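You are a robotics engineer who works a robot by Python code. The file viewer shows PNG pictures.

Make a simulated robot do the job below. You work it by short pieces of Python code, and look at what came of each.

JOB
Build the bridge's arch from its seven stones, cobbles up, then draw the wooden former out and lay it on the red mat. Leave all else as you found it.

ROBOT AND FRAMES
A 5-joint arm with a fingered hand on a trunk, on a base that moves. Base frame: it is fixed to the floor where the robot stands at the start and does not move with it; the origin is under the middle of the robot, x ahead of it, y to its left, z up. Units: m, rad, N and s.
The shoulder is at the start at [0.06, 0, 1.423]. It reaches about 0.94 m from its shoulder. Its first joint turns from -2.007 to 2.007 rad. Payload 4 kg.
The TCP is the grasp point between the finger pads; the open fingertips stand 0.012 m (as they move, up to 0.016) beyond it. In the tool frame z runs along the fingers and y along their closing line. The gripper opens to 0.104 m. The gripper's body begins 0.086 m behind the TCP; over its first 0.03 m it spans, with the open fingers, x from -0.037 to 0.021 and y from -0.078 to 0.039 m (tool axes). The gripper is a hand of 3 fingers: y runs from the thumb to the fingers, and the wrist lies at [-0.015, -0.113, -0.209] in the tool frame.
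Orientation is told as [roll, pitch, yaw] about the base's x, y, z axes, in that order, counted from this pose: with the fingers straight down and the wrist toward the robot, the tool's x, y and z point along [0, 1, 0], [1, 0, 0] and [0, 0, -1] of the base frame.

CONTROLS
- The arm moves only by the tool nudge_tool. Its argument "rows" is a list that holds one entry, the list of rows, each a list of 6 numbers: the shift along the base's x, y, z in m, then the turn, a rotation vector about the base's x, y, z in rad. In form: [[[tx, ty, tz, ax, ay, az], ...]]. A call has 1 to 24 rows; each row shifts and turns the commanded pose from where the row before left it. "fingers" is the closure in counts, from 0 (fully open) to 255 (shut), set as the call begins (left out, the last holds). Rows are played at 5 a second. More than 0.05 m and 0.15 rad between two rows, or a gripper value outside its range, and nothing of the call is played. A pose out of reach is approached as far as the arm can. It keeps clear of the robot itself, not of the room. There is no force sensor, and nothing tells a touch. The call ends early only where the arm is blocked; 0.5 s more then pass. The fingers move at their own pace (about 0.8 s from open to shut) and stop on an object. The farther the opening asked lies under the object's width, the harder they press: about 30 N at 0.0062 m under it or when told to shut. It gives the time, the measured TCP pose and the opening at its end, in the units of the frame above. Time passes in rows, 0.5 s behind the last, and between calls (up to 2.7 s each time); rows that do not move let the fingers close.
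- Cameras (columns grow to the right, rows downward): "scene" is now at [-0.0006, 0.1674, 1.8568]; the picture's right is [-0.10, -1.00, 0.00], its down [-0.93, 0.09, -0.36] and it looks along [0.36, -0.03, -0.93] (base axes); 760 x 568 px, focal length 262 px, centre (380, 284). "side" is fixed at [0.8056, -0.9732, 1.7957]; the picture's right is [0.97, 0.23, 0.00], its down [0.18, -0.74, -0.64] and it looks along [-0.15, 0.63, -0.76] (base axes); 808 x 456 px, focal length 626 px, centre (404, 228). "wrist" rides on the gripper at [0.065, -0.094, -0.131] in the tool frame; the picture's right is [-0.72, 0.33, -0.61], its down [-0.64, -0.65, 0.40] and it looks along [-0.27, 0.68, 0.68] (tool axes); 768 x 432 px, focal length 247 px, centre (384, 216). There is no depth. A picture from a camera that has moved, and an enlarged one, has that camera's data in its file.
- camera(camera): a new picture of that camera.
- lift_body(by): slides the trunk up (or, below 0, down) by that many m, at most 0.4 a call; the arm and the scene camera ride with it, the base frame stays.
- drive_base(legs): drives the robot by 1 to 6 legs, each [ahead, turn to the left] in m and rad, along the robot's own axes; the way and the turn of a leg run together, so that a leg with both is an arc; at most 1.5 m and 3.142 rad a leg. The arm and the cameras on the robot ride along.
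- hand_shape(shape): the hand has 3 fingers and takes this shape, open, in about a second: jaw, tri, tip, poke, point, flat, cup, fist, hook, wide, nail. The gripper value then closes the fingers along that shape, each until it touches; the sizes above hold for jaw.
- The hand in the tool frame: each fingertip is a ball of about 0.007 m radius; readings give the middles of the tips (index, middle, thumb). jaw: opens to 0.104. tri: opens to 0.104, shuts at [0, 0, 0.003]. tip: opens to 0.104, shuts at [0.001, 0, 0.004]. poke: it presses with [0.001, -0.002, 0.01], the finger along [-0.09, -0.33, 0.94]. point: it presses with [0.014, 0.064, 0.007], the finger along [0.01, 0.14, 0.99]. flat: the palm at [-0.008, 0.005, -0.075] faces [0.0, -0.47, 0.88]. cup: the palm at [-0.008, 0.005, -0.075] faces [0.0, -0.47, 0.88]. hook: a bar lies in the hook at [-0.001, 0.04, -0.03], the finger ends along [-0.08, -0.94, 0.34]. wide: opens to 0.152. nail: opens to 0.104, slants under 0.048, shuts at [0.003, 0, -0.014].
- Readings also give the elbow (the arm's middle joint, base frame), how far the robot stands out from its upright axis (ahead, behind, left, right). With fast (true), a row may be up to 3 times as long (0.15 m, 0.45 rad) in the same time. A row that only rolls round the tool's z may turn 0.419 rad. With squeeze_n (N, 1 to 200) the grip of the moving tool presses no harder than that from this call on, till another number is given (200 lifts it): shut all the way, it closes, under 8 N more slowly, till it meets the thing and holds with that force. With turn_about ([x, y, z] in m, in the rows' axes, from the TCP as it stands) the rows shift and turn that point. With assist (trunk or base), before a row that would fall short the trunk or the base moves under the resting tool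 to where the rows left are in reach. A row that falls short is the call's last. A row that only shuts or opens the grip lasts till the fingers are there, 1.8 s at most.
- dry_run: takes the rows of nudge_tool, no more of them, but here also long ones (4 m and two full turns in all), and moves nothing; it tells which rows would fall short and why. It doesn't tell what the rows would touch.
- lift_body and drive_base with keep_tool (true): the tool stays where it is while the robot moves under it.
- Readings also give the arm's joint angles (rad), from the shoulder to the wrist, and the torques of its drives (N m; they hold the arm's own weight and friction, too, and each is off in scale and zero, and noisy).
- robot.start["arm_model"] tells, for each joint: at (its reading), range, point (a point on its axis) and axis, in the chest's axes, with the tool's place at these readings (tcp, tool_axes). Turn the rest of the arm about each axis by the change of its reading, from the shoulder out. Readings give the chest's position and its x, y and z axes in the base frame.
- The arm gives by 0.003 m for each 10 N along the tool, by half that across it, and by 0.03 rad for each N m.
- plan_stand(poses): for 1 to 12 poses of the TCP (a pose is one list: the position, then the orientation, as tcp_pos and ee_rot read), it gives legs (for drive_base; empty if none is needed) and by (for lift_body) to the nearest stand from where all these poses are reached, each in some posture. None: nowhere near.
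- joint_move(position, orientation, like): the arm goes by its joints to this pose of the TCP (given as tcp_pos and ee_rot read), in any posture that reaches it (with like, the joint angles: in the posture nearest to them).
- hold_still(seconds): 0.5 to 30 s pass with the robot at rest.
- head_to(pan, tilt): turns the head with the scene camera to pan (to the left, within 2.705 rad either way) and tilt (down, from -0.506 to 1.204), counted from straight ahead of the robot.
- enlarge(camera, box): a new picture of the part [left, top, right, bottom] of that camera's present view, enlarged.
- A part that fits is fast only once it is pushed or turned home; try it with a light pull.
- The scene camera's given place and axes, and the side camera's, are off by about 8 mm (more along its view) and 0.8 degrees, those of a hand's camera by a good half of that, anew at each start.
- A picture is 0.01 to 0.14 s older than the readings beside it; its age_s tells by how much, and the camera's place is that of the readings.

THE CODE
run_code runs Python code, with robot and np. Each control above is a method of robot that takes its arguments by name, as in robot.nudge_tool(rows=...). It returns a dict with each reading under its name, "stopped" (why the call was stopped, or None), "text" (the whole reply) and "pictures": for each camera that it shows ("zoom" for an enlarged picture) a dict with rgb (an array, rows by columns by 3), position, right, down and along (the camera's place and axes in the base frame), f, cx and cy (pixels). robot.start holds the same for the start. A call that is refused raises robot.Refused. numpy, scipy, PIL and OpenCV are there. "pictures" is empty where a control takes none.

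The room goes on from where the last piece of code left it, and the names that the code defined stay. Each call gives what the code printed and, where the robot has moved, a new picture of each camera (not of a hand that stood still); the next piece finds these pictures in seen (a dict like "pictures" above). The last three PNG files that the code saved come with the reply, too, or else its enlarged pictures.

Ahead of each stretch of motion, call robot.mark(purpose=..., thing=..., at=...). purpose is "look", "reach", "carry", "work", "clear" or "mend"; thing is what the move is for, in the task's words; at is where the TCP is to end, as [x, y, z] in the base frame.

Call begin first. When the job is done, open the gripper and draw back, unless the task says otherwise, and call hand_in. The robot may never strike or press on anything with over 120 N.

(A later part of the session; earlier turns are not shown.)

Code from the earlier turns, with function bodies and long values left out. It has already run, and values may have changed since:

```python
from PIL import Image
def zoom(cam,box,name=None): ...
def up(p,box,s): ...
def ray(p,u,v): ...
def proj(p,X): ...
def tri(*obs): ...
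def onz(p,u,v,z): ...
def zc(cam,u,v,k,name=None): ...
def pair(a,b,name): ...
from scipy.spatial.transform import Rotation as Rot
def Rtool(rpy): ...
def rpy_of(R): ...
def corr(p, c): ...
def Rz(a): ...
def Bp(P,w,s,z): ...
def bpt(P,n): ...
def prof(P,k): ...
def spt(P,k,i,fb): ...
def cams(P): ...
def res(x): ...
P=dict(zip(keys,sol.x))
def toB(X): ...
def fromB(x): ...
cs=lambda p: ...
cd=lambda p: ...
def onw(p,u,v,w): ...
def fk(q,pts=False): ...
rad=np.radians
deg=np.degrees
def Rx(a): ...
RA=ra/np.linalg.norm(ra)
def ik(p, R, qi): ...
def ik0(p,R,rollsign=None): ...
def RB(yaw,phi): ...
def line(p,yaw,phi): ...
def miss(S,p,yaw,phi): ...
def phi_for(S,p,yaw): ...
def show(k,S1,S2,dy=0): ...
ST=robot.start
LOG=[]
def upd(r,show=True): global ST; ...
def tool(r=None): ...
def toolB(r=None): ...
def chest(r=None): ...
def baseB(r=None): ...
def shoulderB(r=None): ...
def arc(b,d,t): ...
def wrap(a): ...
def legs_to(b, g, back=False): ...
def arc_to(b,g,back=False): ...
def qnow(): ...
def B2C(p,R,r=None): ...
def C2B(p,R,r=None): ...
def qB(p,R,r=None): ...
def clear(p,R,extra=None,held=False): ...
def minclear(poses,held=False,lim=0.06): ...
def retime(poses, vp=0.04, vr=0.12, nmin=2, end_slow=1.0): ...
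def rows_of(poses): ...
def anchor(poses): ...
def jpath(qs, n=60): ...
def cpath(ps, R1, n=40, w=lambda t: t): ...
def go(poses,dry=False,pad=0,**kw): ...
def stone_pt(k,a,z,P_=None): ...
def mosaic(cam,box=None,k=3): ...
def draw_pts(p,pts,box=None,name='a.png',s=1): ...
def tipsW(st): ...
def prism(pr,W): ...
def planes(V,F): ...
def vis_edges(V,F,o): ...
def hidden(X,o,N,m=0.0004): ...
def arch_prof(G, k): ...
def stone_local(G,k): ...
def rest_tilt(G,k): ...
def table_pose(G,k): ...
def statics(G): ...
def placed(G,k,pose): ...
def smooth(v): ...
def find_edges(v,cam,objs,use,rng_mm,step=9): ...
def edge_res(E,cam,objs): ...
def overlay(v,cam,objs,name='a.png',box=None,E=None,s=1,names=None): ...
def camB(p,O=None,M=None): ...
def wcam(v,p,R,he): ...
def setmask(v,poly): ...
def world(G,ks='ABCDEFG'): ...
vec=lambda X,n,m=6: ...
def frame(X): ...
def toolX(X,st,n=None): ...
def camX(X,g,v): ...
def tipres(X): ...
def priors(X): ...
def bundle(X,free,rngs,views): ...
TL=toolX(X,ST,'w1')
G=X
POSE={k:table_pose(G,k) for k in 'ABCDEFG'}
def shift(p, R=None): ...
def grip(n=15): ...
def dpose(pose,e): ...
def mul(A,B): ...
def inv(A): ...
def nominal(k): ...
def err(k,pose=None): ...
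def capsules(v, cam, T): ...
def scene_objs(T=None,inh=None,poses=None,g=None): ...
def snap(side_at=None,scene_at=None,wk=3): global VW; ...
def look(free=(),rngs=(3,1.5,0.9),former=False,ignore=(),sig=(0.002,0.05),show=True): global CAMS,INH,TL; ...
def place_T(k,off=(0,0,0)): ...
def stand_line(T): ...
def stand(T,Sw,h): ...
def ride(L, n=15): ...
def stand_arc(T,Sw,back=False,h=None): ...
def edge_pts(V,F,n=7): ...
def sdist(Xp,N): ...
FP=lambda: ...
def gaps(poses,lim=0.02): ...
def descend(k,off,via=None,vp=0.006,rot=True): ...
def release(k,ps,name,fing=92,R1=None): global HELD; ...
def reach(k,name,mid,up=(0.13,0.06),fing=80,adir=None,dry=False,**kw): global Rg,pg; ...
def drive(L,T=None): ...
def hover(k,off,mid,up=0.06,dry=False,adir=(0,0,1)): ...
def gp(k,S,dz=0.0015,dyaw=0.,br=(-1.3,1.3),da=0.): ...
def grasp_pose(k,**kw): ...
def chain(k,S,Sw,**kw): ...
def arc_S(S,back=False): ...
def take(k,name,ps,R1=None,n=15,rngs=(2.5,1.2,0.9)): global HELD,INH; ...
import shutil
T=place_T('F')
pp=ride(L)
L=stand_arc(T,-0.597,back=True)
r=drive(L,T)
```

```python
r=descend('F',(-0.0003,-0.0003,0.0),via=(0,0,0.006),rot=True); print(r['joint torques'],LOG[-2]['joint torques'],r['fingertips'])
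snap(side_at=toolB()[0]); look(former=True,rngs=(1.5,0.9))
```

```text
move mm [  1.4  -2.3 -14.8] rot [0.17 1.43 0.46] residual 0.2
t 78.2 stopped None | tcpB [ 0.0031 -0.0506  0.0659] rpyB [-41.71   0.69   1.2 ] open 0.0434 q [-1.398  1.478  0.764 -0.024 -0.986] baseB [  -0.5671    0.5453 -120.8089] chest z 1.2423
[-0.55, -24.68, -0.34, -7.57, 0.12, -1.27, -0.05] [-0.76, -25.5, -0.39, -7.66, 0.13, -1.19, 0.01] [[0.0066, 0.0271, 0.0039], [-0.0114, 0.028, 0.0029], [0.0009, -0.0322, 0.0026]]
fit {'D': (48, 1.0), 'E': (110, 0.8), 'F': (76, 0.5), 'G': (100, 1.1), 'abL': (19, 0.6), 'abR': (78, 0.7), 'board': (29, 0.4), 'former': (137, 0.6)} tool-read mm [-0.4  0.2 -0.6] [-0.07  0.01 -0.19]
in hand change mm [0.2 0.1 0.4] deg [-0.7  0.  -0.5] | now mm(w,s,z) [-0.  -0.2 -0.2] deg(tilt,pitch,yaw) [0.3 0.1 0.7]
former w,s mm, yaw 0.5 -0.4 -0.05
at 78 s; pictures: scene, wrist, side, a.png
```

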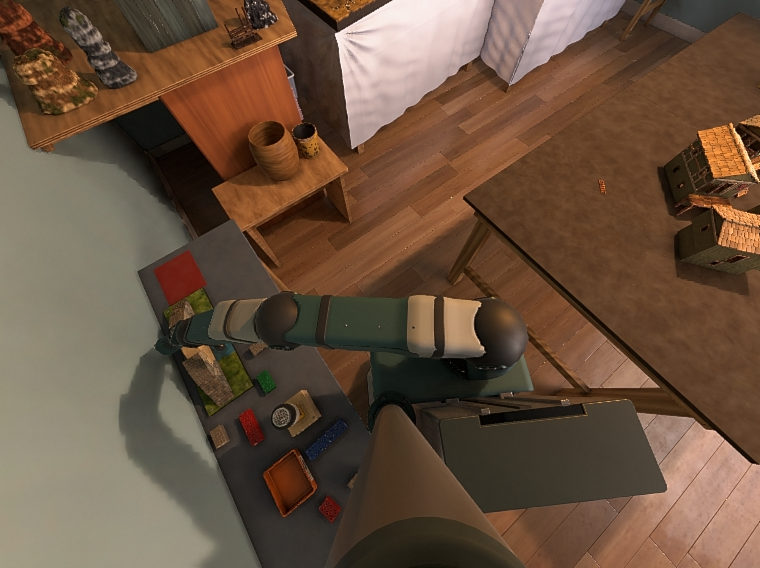

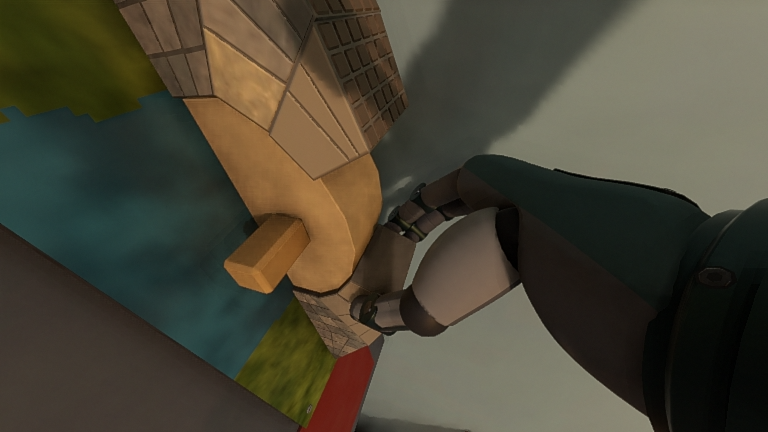

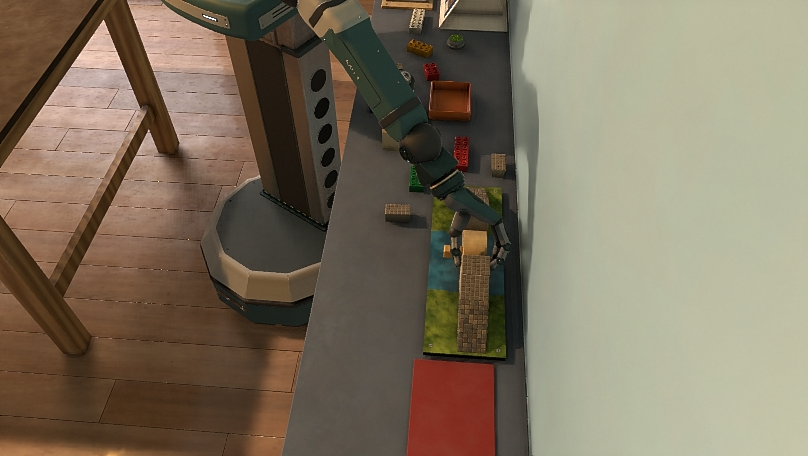

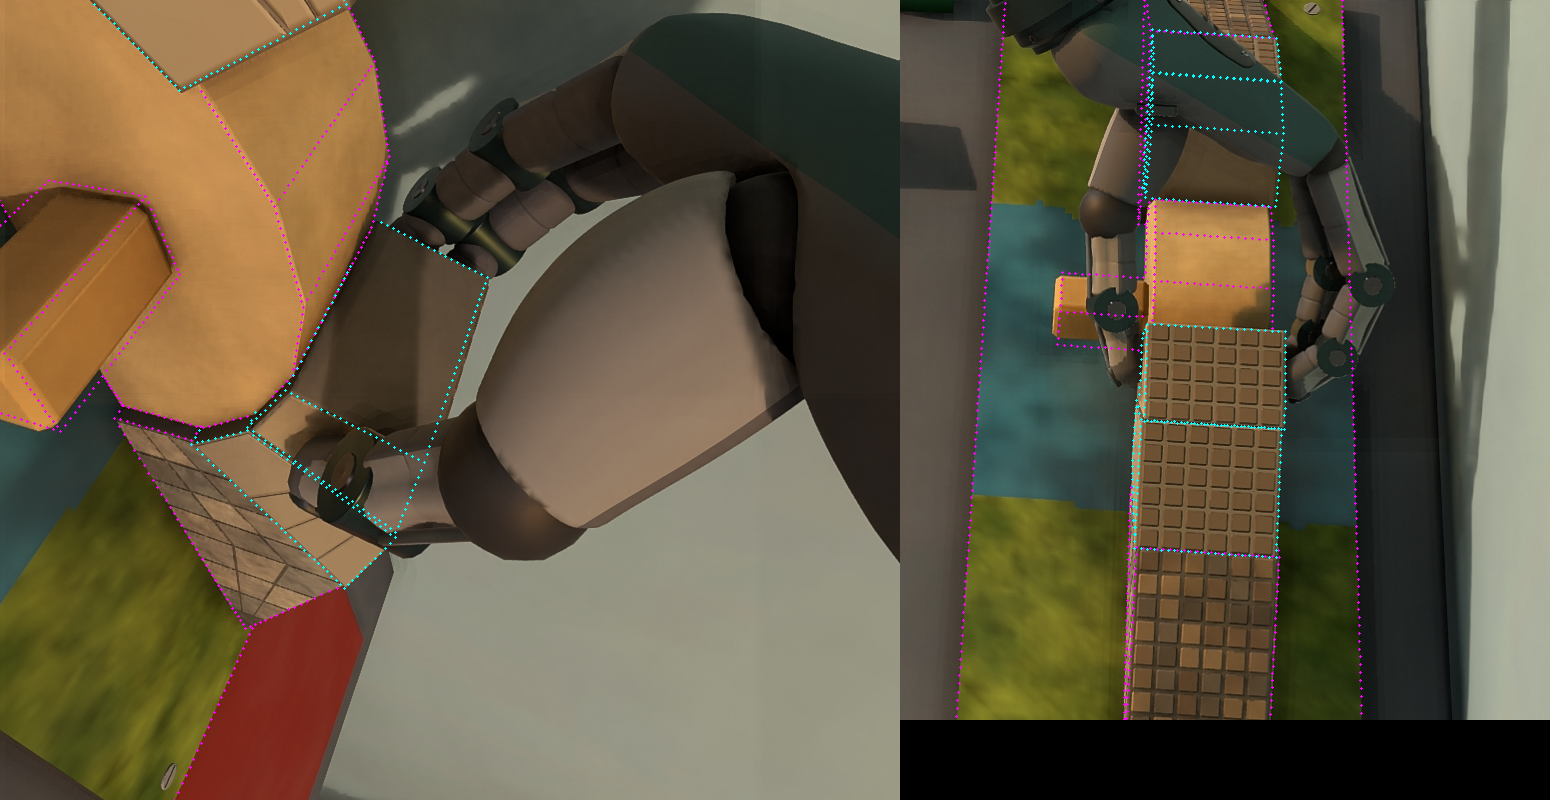

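```python
POSE['F']=(nominal('F')[0]+[-0.0001,-0.0002,0.0],np.eye(3))
b=baseB()
for h in (-84,-80):
    S6=b[:2]+0.06*np.array([np.cos(rad(h)),np.sin(rad(h))]); S=chain('A',S6,-0.63); S=chain('C',S,-0.585)
def fake(b):
    r=dict(ST); h=rad(b[2])+P['ba']; c=fromB([b[0],b[1],0]); r['chest position']=[c[0],c[1],ST['chest position'][2]]; r['chest axes']=Rz(h).T.tolist(); return r
r6=fake([b[0],b[1],-82]); pA,RA_,fA=gp('A',shoulderB(r6),dz=0.0025); print(pA,deg(fA),qB(pA,RA_,r6),qB(pA+[0,0,0.1],RA_,r6)); print(clear(pA,RA_))
```

```text
A from [-0.561  0.486] pick phi 8.1 az 21.7 r 0.48 | place phi -10.0 az -12.9 r 0.53 stand [-0.63    0.1698]
C from [-0.63  0.17] pick phi -7.8 az -7.5 r 0.36 | place phi 10.3 az 13.4 r 0.49 stand [-0.585  -0.1919]
A from [-0.557  0.486] pick phi 8.3 az 21.8 r 0.48 | place phi -9.8 az -12.7 r 0.53 stand [-0.63    0.1676]
C from [-0.63   0.168] pick phi -7.6 az -7.3 r 0.36 | place phi 10.5 az 13.6 r 0.49 stand [-0.585  -0.1946]
[-0.2142  0.5987  0.0082] 8.215919229984493 (array([-1.8106,  1.1534,  1.6393,  1.0082, -2.9062]), np.float64(2.8161162077668616e-07), np.float64(0.00013992740943954938)) (array([-1.8106,  0.8968,  1.7769,  1.1271, -2.9062]), np.float64(2.829273083147536e-07), np.float64(0.00014058518966985608))
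{'table': 0.005641344899756488, 'wall': 0.15581148765061692, 'block': 0.17380544291094852, 'applic': 0.17107532299335926, 'card': 0.11582352621294716, 'bridge': 0.42039342701990745, 'green': 0.33233637509731984, 'red': 0.2500604909544161, 'board': 0.38163815103556203, 'tray': 0.07362018619030922}
at 78 s; pictures: none, as the robot has not moved
```

```python
p,R=toolB(); R1=R@Rot.from_rotvec(RA*-0.7).as_matrix(); R1=Rot.from_rotvec(np.array([np.sin(rad(41)),np.cos(rad(41)),0])*0.35).as_matrix()@R1
ps=[[0,0.01,0.09],[-0.03,0.04,0.15],[-0.17,0.145,0.175]]
HELD=None
path=cpath([p+np.array(x) for x in ps],R1,w=lambda t:max(0,(t-0.35)/0.65)); print(cpath.q,cpath.er,minclear(path),gaps(path[6:]))
r=release('F',ps,'second right stone',R1=R1)
L=[[0.,float(rad(-82-baseB()[2]))]]; pp=ride(L); print(minclear(pp,False,0.12),pp[-1][0])
snap(side_at=[0,0,0.05],scene_at=[0,0,0.05]); look(free=['F'],former=True,rngs=(1.5,0.9),sig=(0.001,0.015))
```

```text
[-1.4235  0.5711  1.8835  0.1138 -1.6655] 0.010885354670542505 {'wall': 0.021, 'bridge': 0.003, 'board': 0.05} {'f_F': 6.0}
t 82.3 stopped None | tcpB [-0.1661  0.0946  0.2412] rpyB [-40.34  33.    32.43] open 0.0676 q [-1.424  0.572  1.885  0.108 -1.665] baseB [  -0.5672    0.5454 -120.8089] chest z 1.2423
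{'wall': 0.036, 'applic': 0.114} [0.0279 0.4455 0.2412]
fit {'B': (60, 1.0), 'C': (53, 0.7), 'D': (146, 1.5), 'E': (137, 1.3), 'F': (127, 0.5), 'G': (131, 1.2), 'abL': (170, 0.5), 'abR': (96, 0.8), 'board': (119, 0.4), 'former': (92, 0.5)} tool-read mm [-1.3 -0.  -0.6] [ 0.05  0.14 -0.01]
F mm(w,s,z) [-0.2 -0.7  0.5] deg(tilt,pitch,yaw) [0.4 0.9 0.9]
former w,s mm, yaw -0.1 -0.2 -0.16
at 82 s; pictures: scene, wrist, side, a.png, b.png
```

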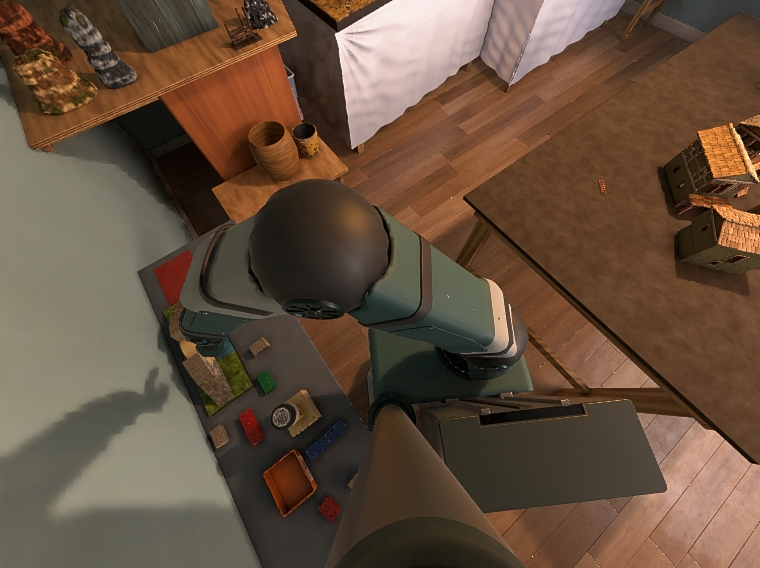

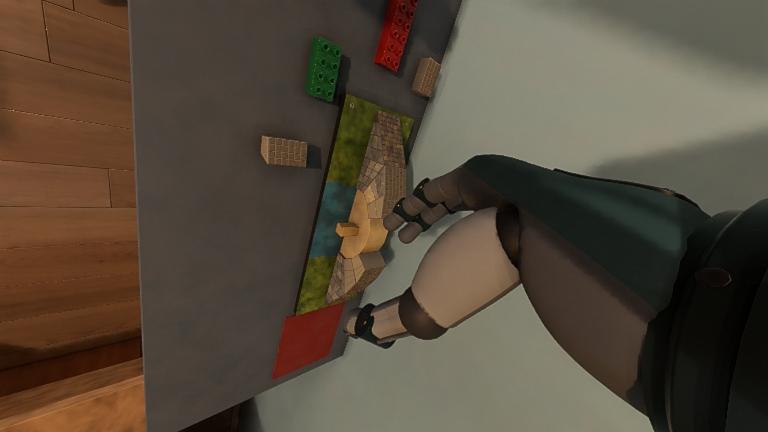

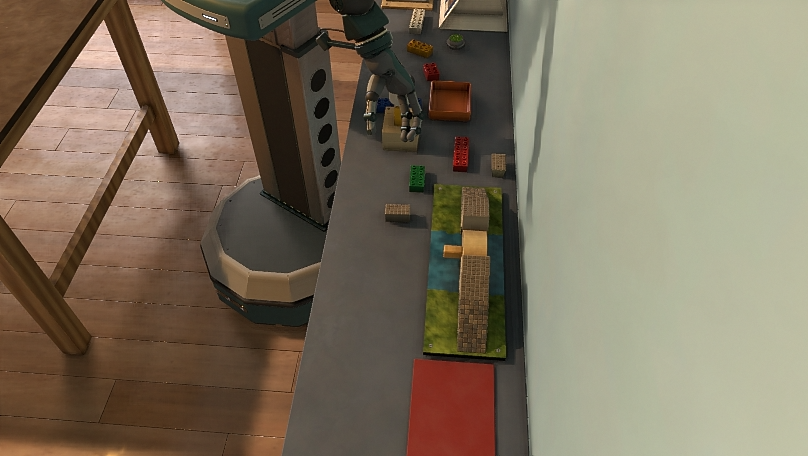

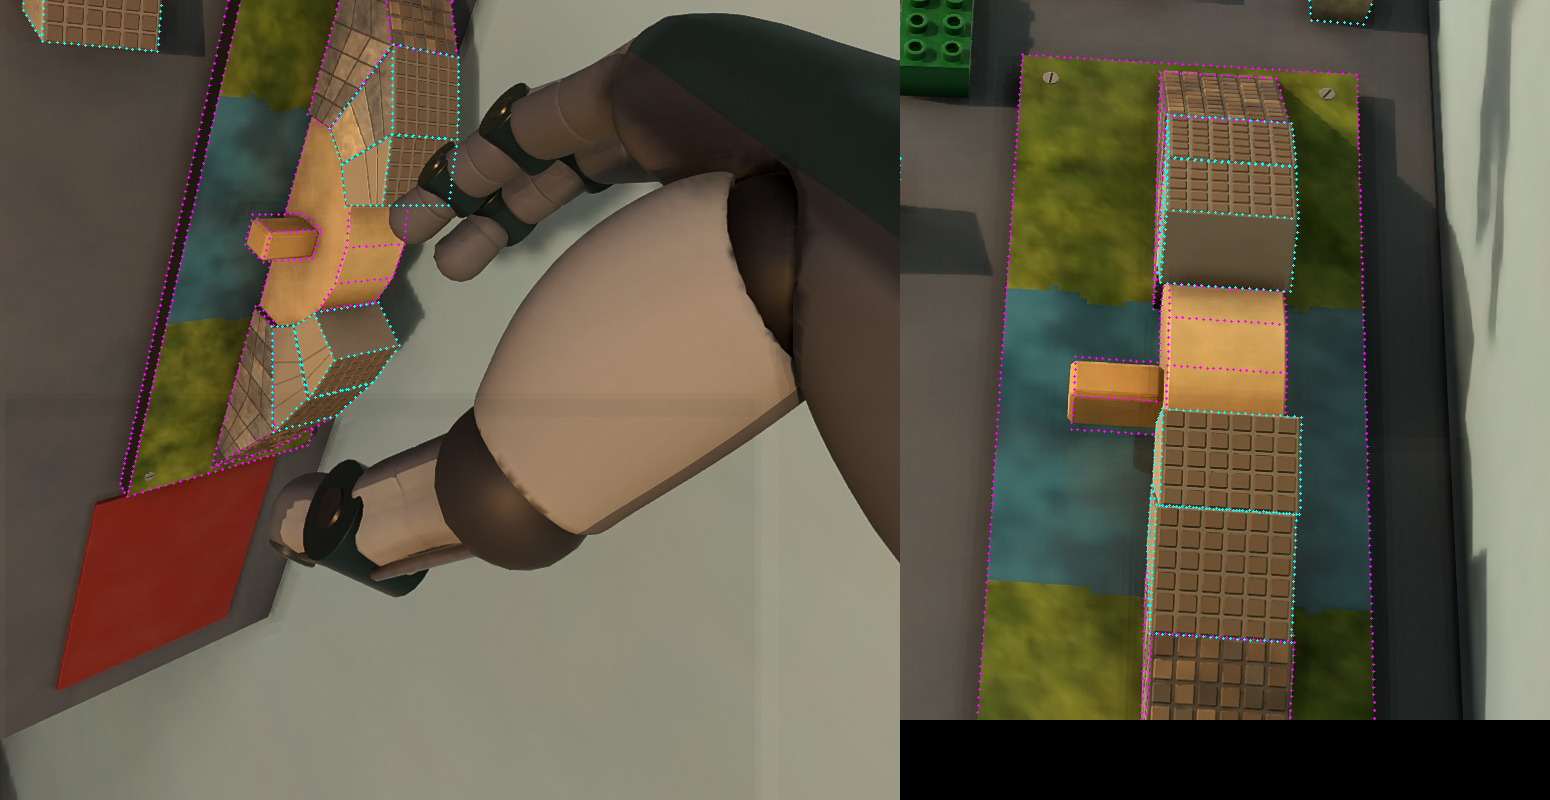

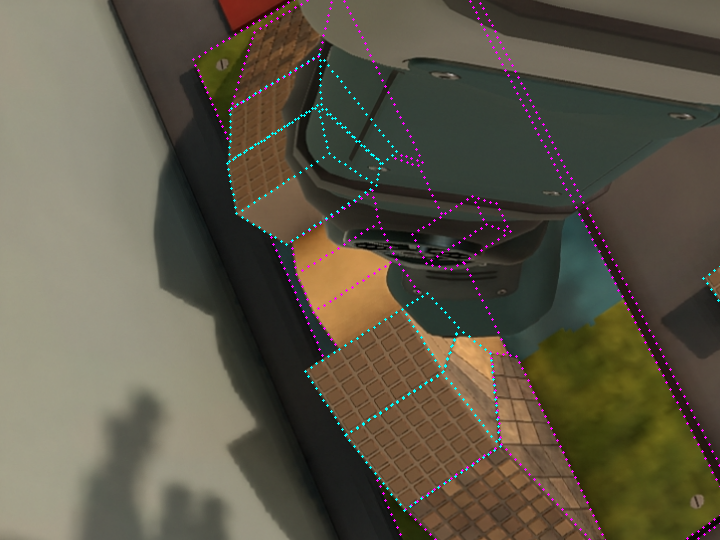

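```python
robot.mark(purpose='reach',thing='third left stone',at=fromB(pA).round(3).tolist())
r=drive(L)
def forearm_clear(path):
    o={}
    for p,R in path[::3]:
        q=qB(p,R)[0]; Lp=fk(q,True)[2]; e,w=C2B(Lp[2],np.eye(3))[0],C2B(Lp[3],np.eye(3))[0]
        for n,v in clear(p,R,extra=np.linspace(e,w,6)).items(): o[n]=min(o.get(n,9),v)
    return {n:round(v,3) for n,v in o.items() if v<0.08}
pg,Rg,f=grasp_pose('A',dz=0.0025); qg=qB(pg,Rg)[0]; qa=qB(pg+[0,0,0.07],Rg)[0]; qh=qB(pg+[0,0,0.17],Rg)[0]; print(deg(f),qg)
path=jpath([qh,qh,qa,qg],80); 
e_=pg-path[-1][0]; print(e_,forearm_clear(path),gaps(path)); W_=retime(path,0.042,0.135,end_slow=1.8); print(np.array([p for p,R in W_]))
go(W_,dry=True)
```

```text
t 84.8 stopped None | tcpB [0.0271 0.4447 0.2407] rpyB [-40.16  33.12  71.16] open 0.0676 q [-1.424  0.572  1.885  0.11  -1.663] baseB [ -0.5673   0.5452 -81.9729] chest z 1.2423
8.221818823713383 [-1.8103  1.1532  1.6388  1.0085 -2.906 ]
[ 0. -0.  0.] {'table': 0.009, 'wall': 0.036, 'tray': 0.074} {'f_A': 6.9}
[[ 0.0271  0.4447  0.2407]
 [ 0.023   0.4495  0.2367]
 [ 0.0126  0.4609  0.2274]
 [-0.0002  0.474   0.2173]
 [-0.0137  0.4865  0.2083]
 [-0.0277  0.4986  0.2001]
 [-0.0422  0.5102  0.1928]
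 [-0.0572  0.5212  0.1863]
 [-0.0726  0.5318  0.1806]
 [-0.0884  0.5417  0.1757]
 [-0.1045  0.5512  0.1714]
 [-0.1209  0.5601  0.1677]
 [-0.1374  0.5685  0.1642]
 [-0.1541  0.5764  0.1605]
 [-0.1707  0.5839  0.1557]
 [-0.1871  0.5909  0.1471]
 [-0.2026  0.5976  0.1232]
 [-0.2088  0.5999  0.0834]
 [-0.2111  0.5998  0.0512]
 [-0.2127  0.5993  0.0279]
 [-0.2138  0.5989  0.0135]
 [-0.2142  0.5987  0.0082]]
21 rows; every row is in reach
at 85 s; pictures: scene, wrist, side
```

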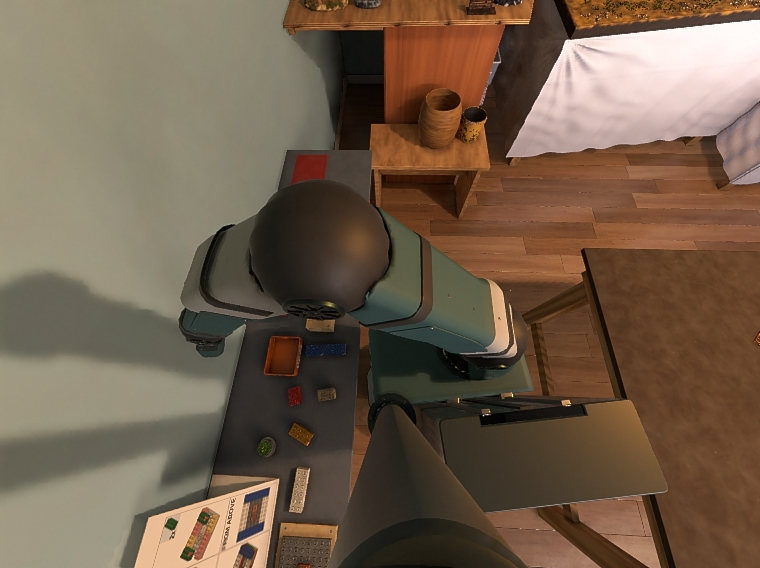

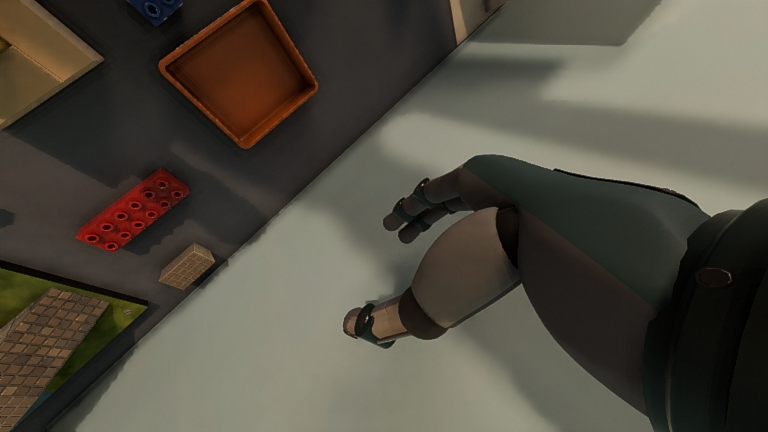

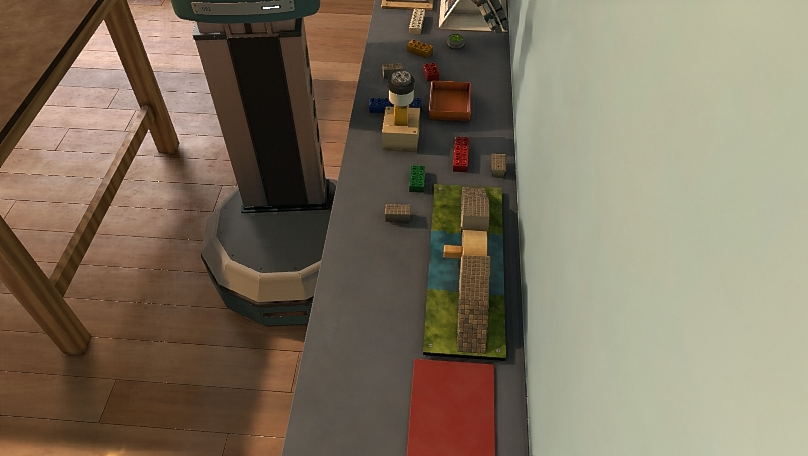

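```python
qe=qB(pg+[0,0,0.035],Rg)[0]; qa=qB(pg+[0,0,0.09],Rg)[0]
path=jpath([qh,qh,qa,qe],80); W_=retime(path,0.042,0.135,end_slow=1.4); r=go(W_)
snap(side_at=pg); look(free=['A'],rngs=(3,1.5,0.9),sig=(0.002,0.01)); print(POSE['A'][0]-table_pose(G,'A')[0],deg(Rot.from_matrix(POSE['A'][1]@table_pose(G,'A')[1].T).as_rotvec()))
```

```text
t 89.1 stopped None | tcpB [-0.2138  0.5991  0.044 ] rpyB [   8.42   -0.11 -169.19] open 0.0676 q [-1.812  1.066  1.691  1.045 -2.901] baseB [ -0.5673   0.5452 -81.9965] chest z 1.2423
fit {'A': (119, 0.5)} tool-read mm [-1.4 -1.  -1.3] [0.02 0.04 0.01]
A mm(w,s,z) [-212.   572.2  -69.9] deg(tilt,pitch,yaw) [   3.3  -25.8 -167. ]
[ 0.0002 -0.0004  0.0003] [ 0.5554 -0.417   0.1821]
at 89 s; pictures: scene, wrist, side, a.png
```

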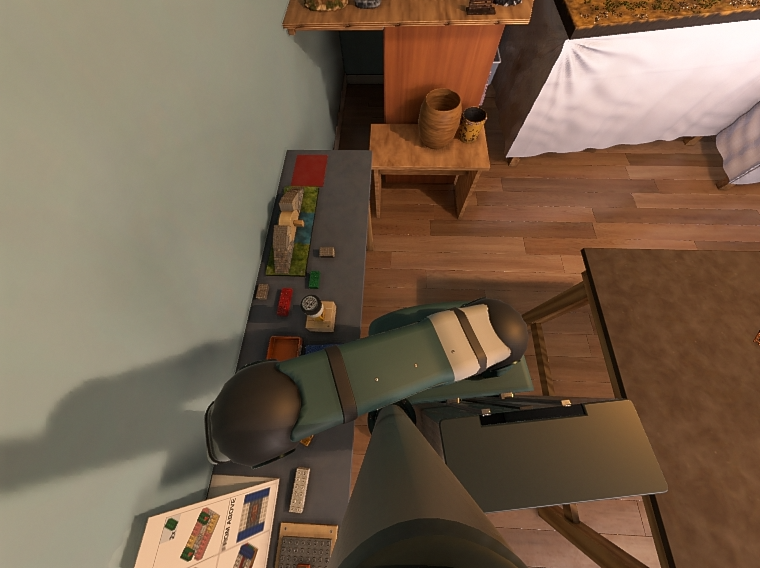

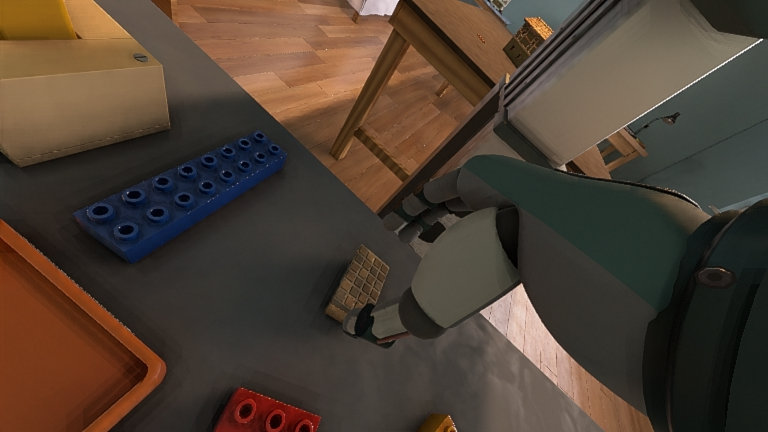

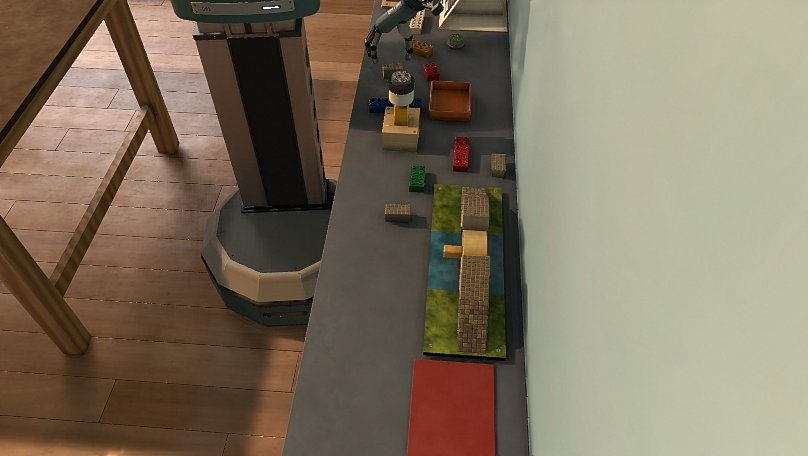

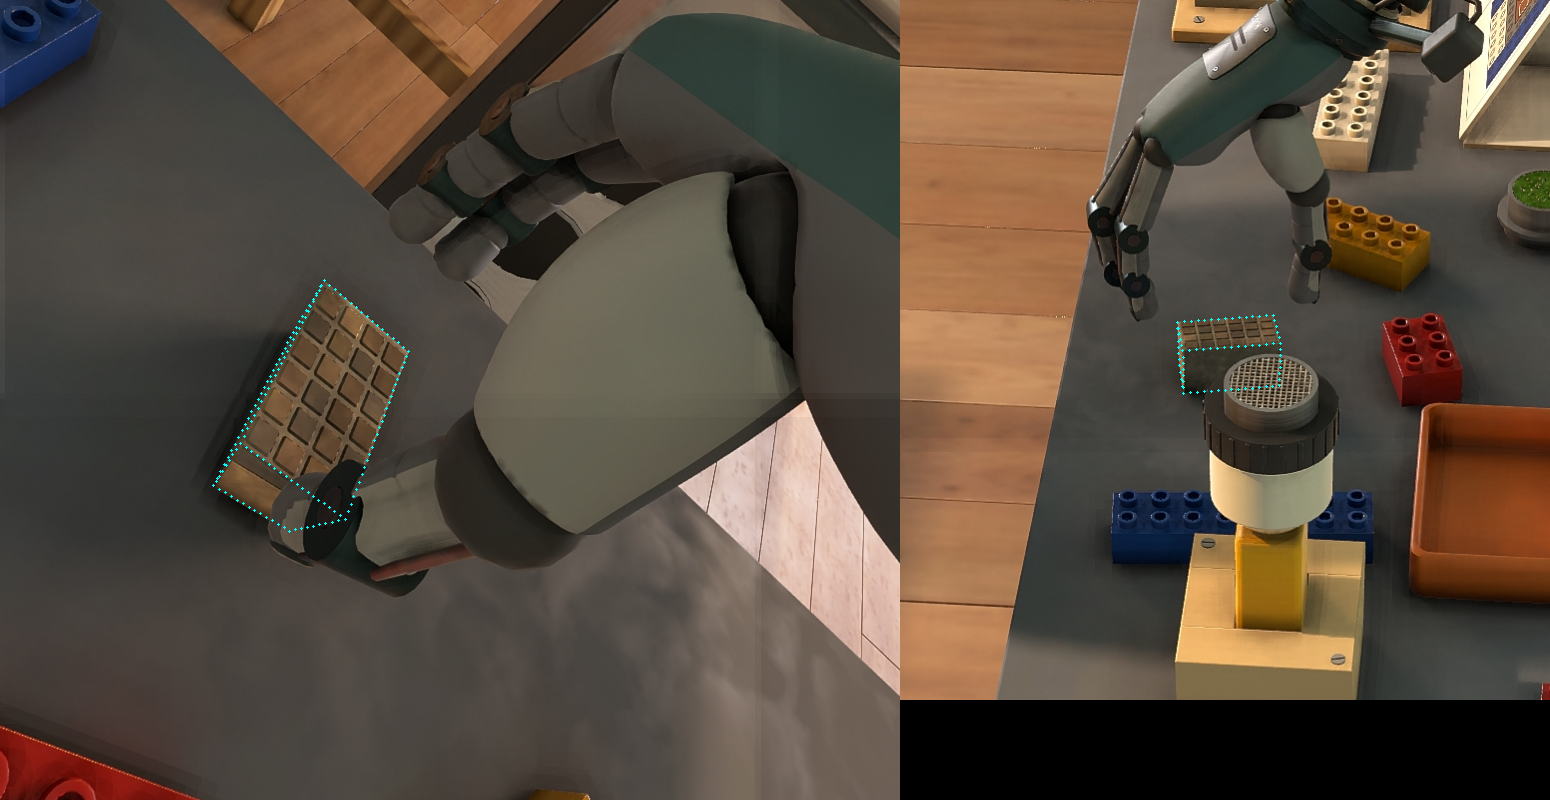

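```python
POSE['A']=(POSE['A'][0]*[1,1,0]+[0,0,table_pose(G,'A')[0][2]],table_pose(G,'A')[1])
pg,Rg,f=grasp_pose('A',dz=0.0025); pg_=shift(pg); dv=pg_-toolB()[0]
path=cpath([pg_+[0,0,0.018],pg_],Rg,n=15); T_before=TL; r=go(retime(path,0.016,0.05))
snap(side_at=pg); look(rngs=(2,1.0),show=False); print('tool - target mm',((TL[0]-pg)*1000).round(1))
r=grip(15)
assert 0.042<r['opening']<0.052
HELD='A'; INH=mul(inv(TL),POSE['A']); print(INH[0])
T=place_T('A'); print(T[0],deg(rpy_of(T[1])))
p,R=toolB(); q_up=qB(p+[0,0,0.09],R)[0]; q_up2=qB(p+[0,0,0.17],R)[0]; q_c=q_up2.copy(); q_c[3]=0.55; q_c[4]=-1.7
for i in range(20):
    z=C2B(*fk(q_c))[0][2]; q_c[1]-=(0.235-z)*1.5
path=jpath([q_up,q_up2,q_c],60); print(q_c,path[-1][0],forearm_clear(path),gaps(path[5:])); W_=retime(path,0.04,0.13); go(W_,dry=True)
```

```text
t 90.5 stopped None | tcpB [-0.2133  0.5993  0.0089] rpyB [   7.91    0.06 -168.74] open 0.0676 q [-1.808  1.155  1.634  1.011 -2.916] baseB [ -0.5673   0.5451 -81.9965] chest z 1.2423
fit {'A': (116, 0.6)} tool-read mm [-0.1 -1.3 -0.8] [-0.04  0.03 -0.06]
tool - target mm [ 0.7 -0.3 -0.1]
t 92.0 stopped None | tcpB [-0.2132  0.5993  0.009 ] rpyB [   7.91    0.11 -168.74] open 0.0439 q [-1.808  1.154  1.634  1.009 -2.916] baseB [ -0.5673   0.5452 -81.9965] chest z 1.2423
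[[0.0063, 0.0282, 0.0041], [-0.0109, 0.029, 0.0037], [0.0002, -0.0315, 0.0035]]
[-0.0019 -0.0016  0.0063]
[0.0016 0.0301 0.0776] [-10.1575   0.0802   0.1864]
[-1.8105  0.5579  1.8221  0.55   -1.7   ] [-0.0602  0.645   0.235 ] {'table': 0.006, 'tray': 0.074} {}
16 rows; would fall short: row 7, 8, 9, 10, 11, 12, 13, 14, 15 (row 7: the arm would meet the robot's body; short by 0.006 m and 0.052 rad; the last pose is in reach with the trunk moved by 0.1 m; with assist the robot looks for a place from which the rows are in reach)
at 92 s; pictures: scene, wrist, side, 556_zoom.png, 557_zoom.png, 558_zoom.png
```

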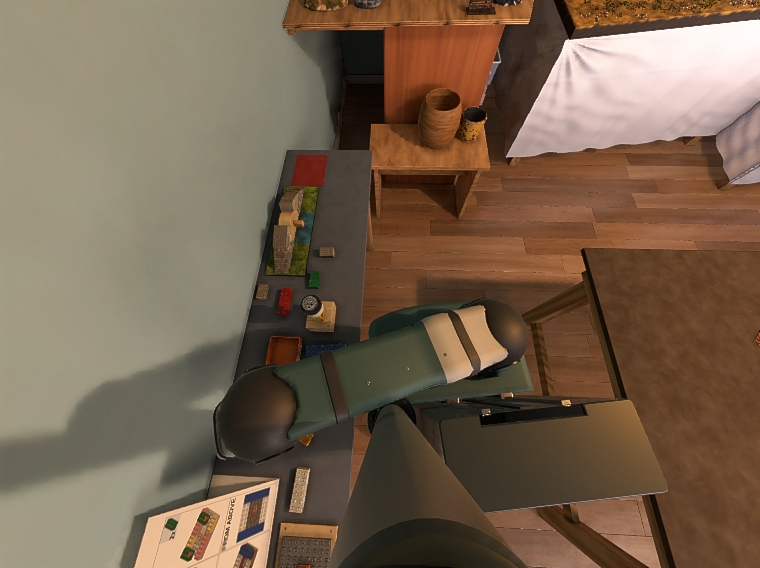

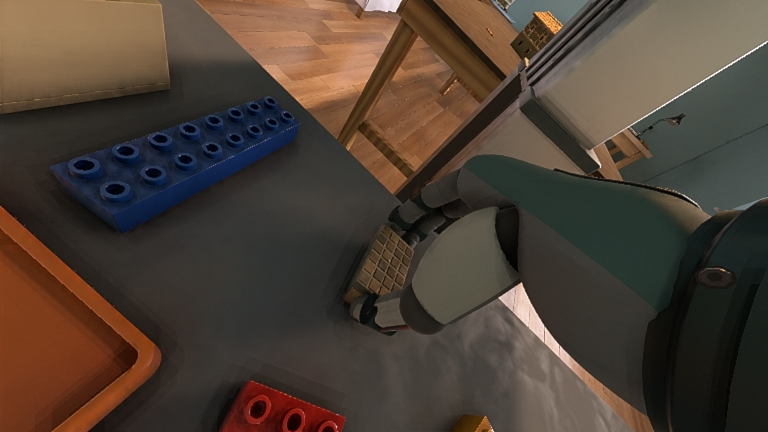

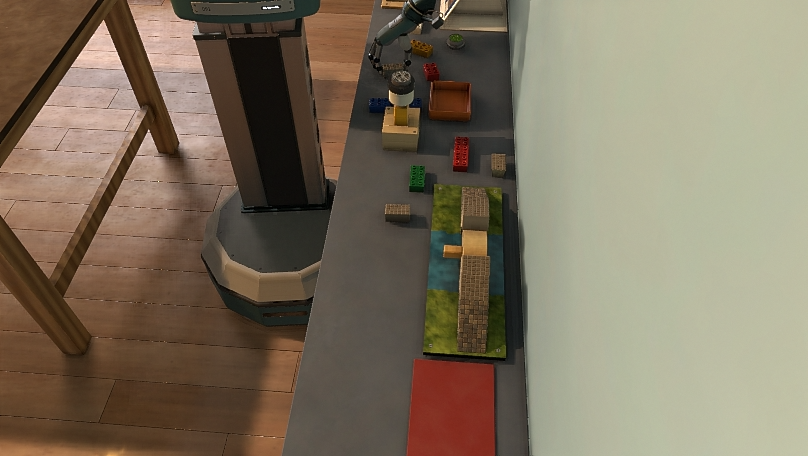

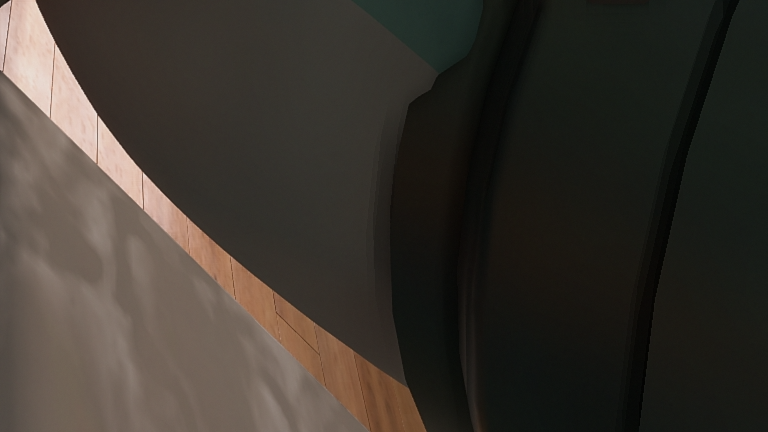

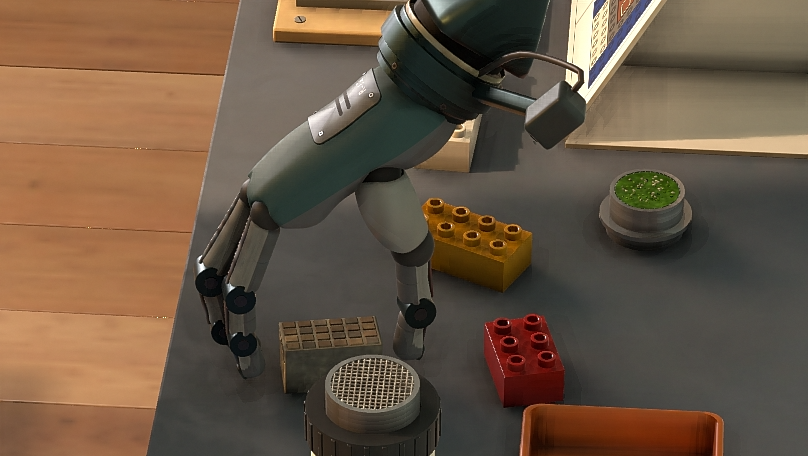

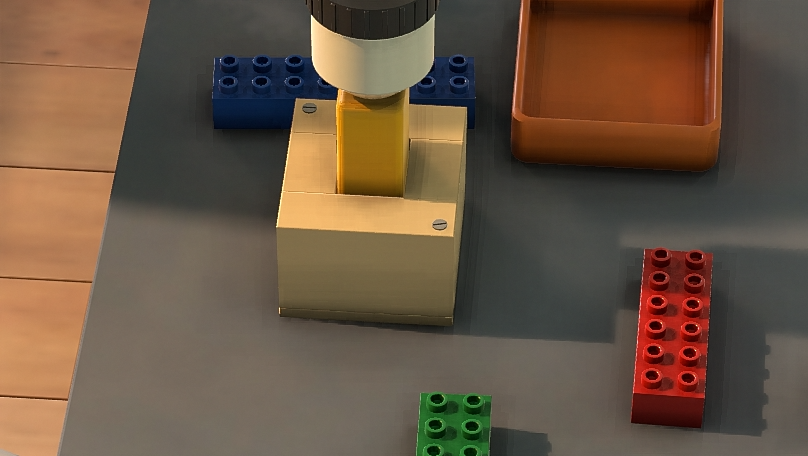

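```python
ok=False
for j1 in (-1.62,-1.55,-1.48):
    q_up=qB(p+[0,0,0.07],R)[0]; q_up2=qB(p+[0,0,0.17],R)[0]; q_up2[0]=j1-0.03; q_c[0]=j1
    path=jpath([q_up,q_up2,q_c],60); W_=retime(path,0.04,0.13); d=robot.dry_run(rows=[rows_of(W_)])['text']; print(j1,path[-1][0],forearm_clear(path),d[:200])
    if d.startswith('every'): ok=True; break
if ok:
    robot.mark(purpose='carry',thing='third left stone',at=fromB(T[0]).round(3).tolist())
    r=go(W_); snap(); look(rngs=(2,1.0))
    T=place_T('A'); print(T[0],deg(rpy_of(T[1]))); L=stand_arc(T,-0.61); pp=ride(L); print(forearm_clear(pp[:1]),minclear(pp,True,0.12),pp[-1][0])
```

```text
-1.62 [-0.0391  0.5476  0.235 ] {'table': 0.006, 'tray': 0.073} every row is in reach
fingertips at the last pose, as now bent (base frame): [[0.633, 0.323, 1.026], [0.647, 0.331, 1.029], [0.652, 0.28, 1.064]]
t 95.7 stopped None | tcpB [-0.0394  0.5465  0.234 ] rpyB [-15.76  37.53  98.78] open 0.0428 q [-1.62   0.559  1.826  0.541 -1.702] baseB [ -0.5674   0.545  -81.9965] chest z 1.2423
fit {'A': (72, 0.1), 'B': (72, 0.5), 'abL': (34, 0.9), 'board': (33, 0.4)} tool-read mm [-1.   0.7  0.5] [ 0.01  0.06 -0.04]
in hand change mm [ 0.  -0.8  0.1] deg [-0.7  0.9  0.3] | now mm(w,s,z) [-36.  515.3 159.7] deg(tilt,pitch,yaw) [-34.9  23.2  96.2]
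[0.0024 0.0302 0.0776] [-11.0733   0.8194   0.3157]
az -14.2 J1 93.0 S [-0.61    0.1824] base [-0.5922  0.2397] r 0.518 dist 0.537 leg 0.631
[[0.30885098814302336, -0.441137964527865]] end [  -0.5921    0.2397 -107.2719]
{} {'wall': 0.094, 'applic': 0.085} [-0.114   0.0155  0.234 ]
at 96 s; pictures: scene, wrist, side, a.png
```

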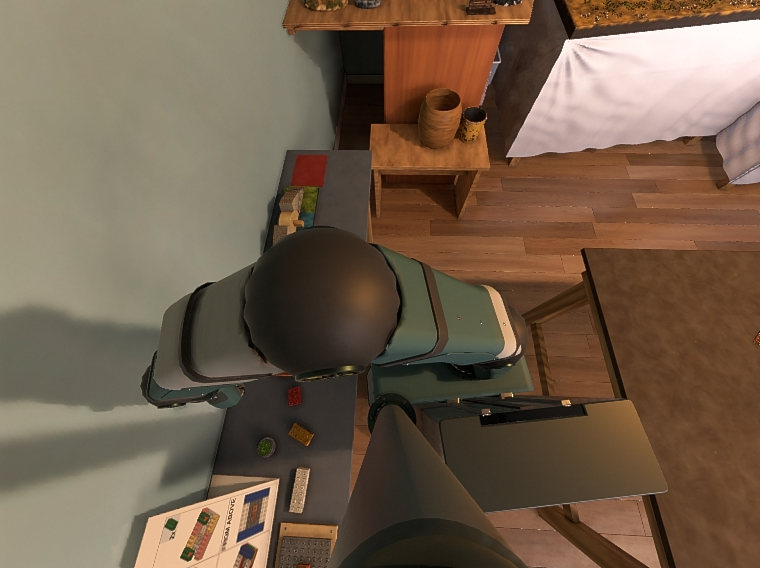

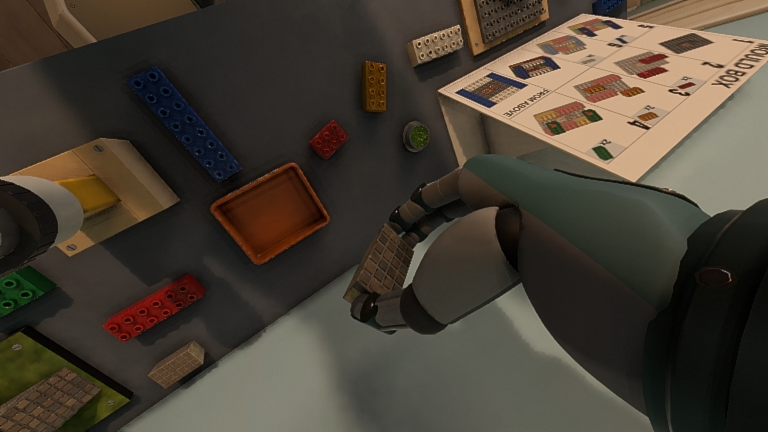

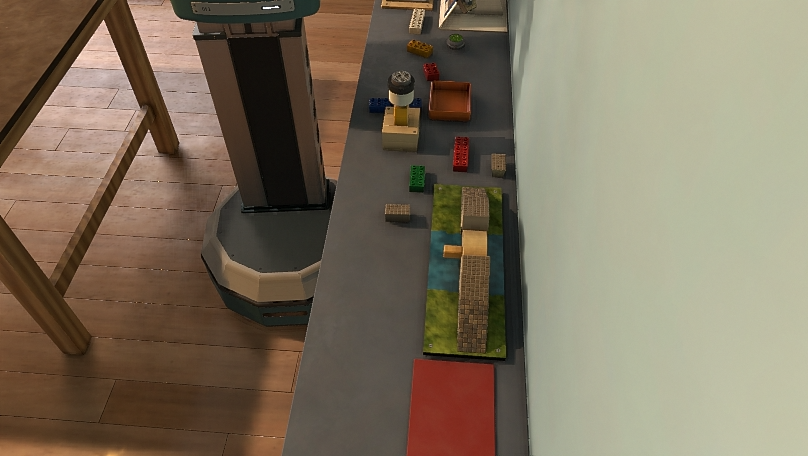

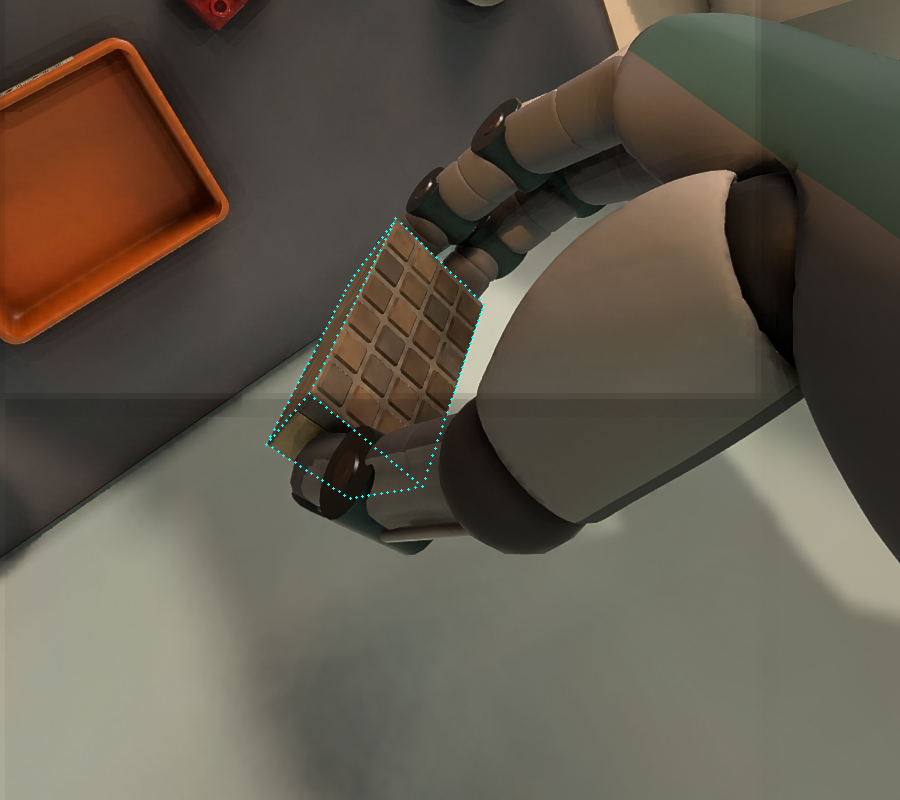

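```python
L=arc_S([-0.61,0.177]); r=drive(L,T)
def hoverJ(k,off,ups,dry=False):
    T=place_T(k,off); qe,ep,er=qB(*T); Q=[qB(T[0]+np.array(u),T[1])[0] for u in ups]
    path=jpath(Q+[qe],70); g=gaps(path); print('res',round(deg(er),2),qe,forearm_clear(path),g)
    W_=retime(path,0.038,0.13,end_slow=1.6); d=robot.dry_run(rows=[rows_of(W_)[:24]])['text']; print(len(W_),d.split('fingertips')[0])
    if d.startswith('every') and not dry and min(list(g.values())+[9])>3.5 and forearm_clear(path).get('wall',1)>0.012:
        go(W_); snap(side_at=toolB()[0]); look(former=True)
if not r['stopped']: hoverJ('A',(0,-0.006,0.016),[[-0.02,-0.015,0.09],[0,-0.012,0.05]])
```

```text
[[0.3142030563214055, -0.4391352356781226]] end [  -0.5923    0.2343 -107.1571]
t 97.9 stopped None | tcpB [-0.1118  0.0136  0.2349] rpyB [-15.36  37.64  73.74] open 0.0421 q [-1.62   0.56   1.824  0.543 -1.7  ] baseB [  -0.5911    0.2362 -107.0384] chest z 1.2427
miss deg 0.34
res 0.17 [-1.6157  0.9804  1.6208 -0.1162 -0.3229] {'wall': 0.021, 'bridge': 0.019, 'board': 0.079} {'former': 13.7, 'E': 12.5, 'f_E': 11.4}
16 every row is in reach

t 101.4 stopped None | tcpB [0.0021 0.0236 0.0922] rpyB [-11.17   0.69   0.17] open 0.0422 q [-1.616  0.981  1.625 -0.124 -0.321] baseB [  -0.5917    0.235  -107.0441] chest z 1.2433
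fit {'A': (122, 0.6), 'B': (76, 0.7), 'C': (8, 0.4), 'D': (116, 1.1), 'E': (104, 1.4), 'F': (103, 0.5), 'G': (102, 1.0), 'abL': (97, 0.7), 'abR': (26, 0.5), 'board': (54, 0.4), 'former': (66, 0.7)} tool-read mm [-0.7 -0.4  0.9] [ 0.17 -0.    0.07]
in hand change mm [-0.3 -0.4  0.2] deg [ 0.8 -0.6 -1. ] | now mm(w,s,z) [-1.4 -7.4 15.4] deg(tilt,pitch,yaw) [-0.5  0.8  0.8]
former w,s mm, yaw 0.1 -0.1 -0.02
at 101 s; pictures: scene, wrist, side, a.png
```

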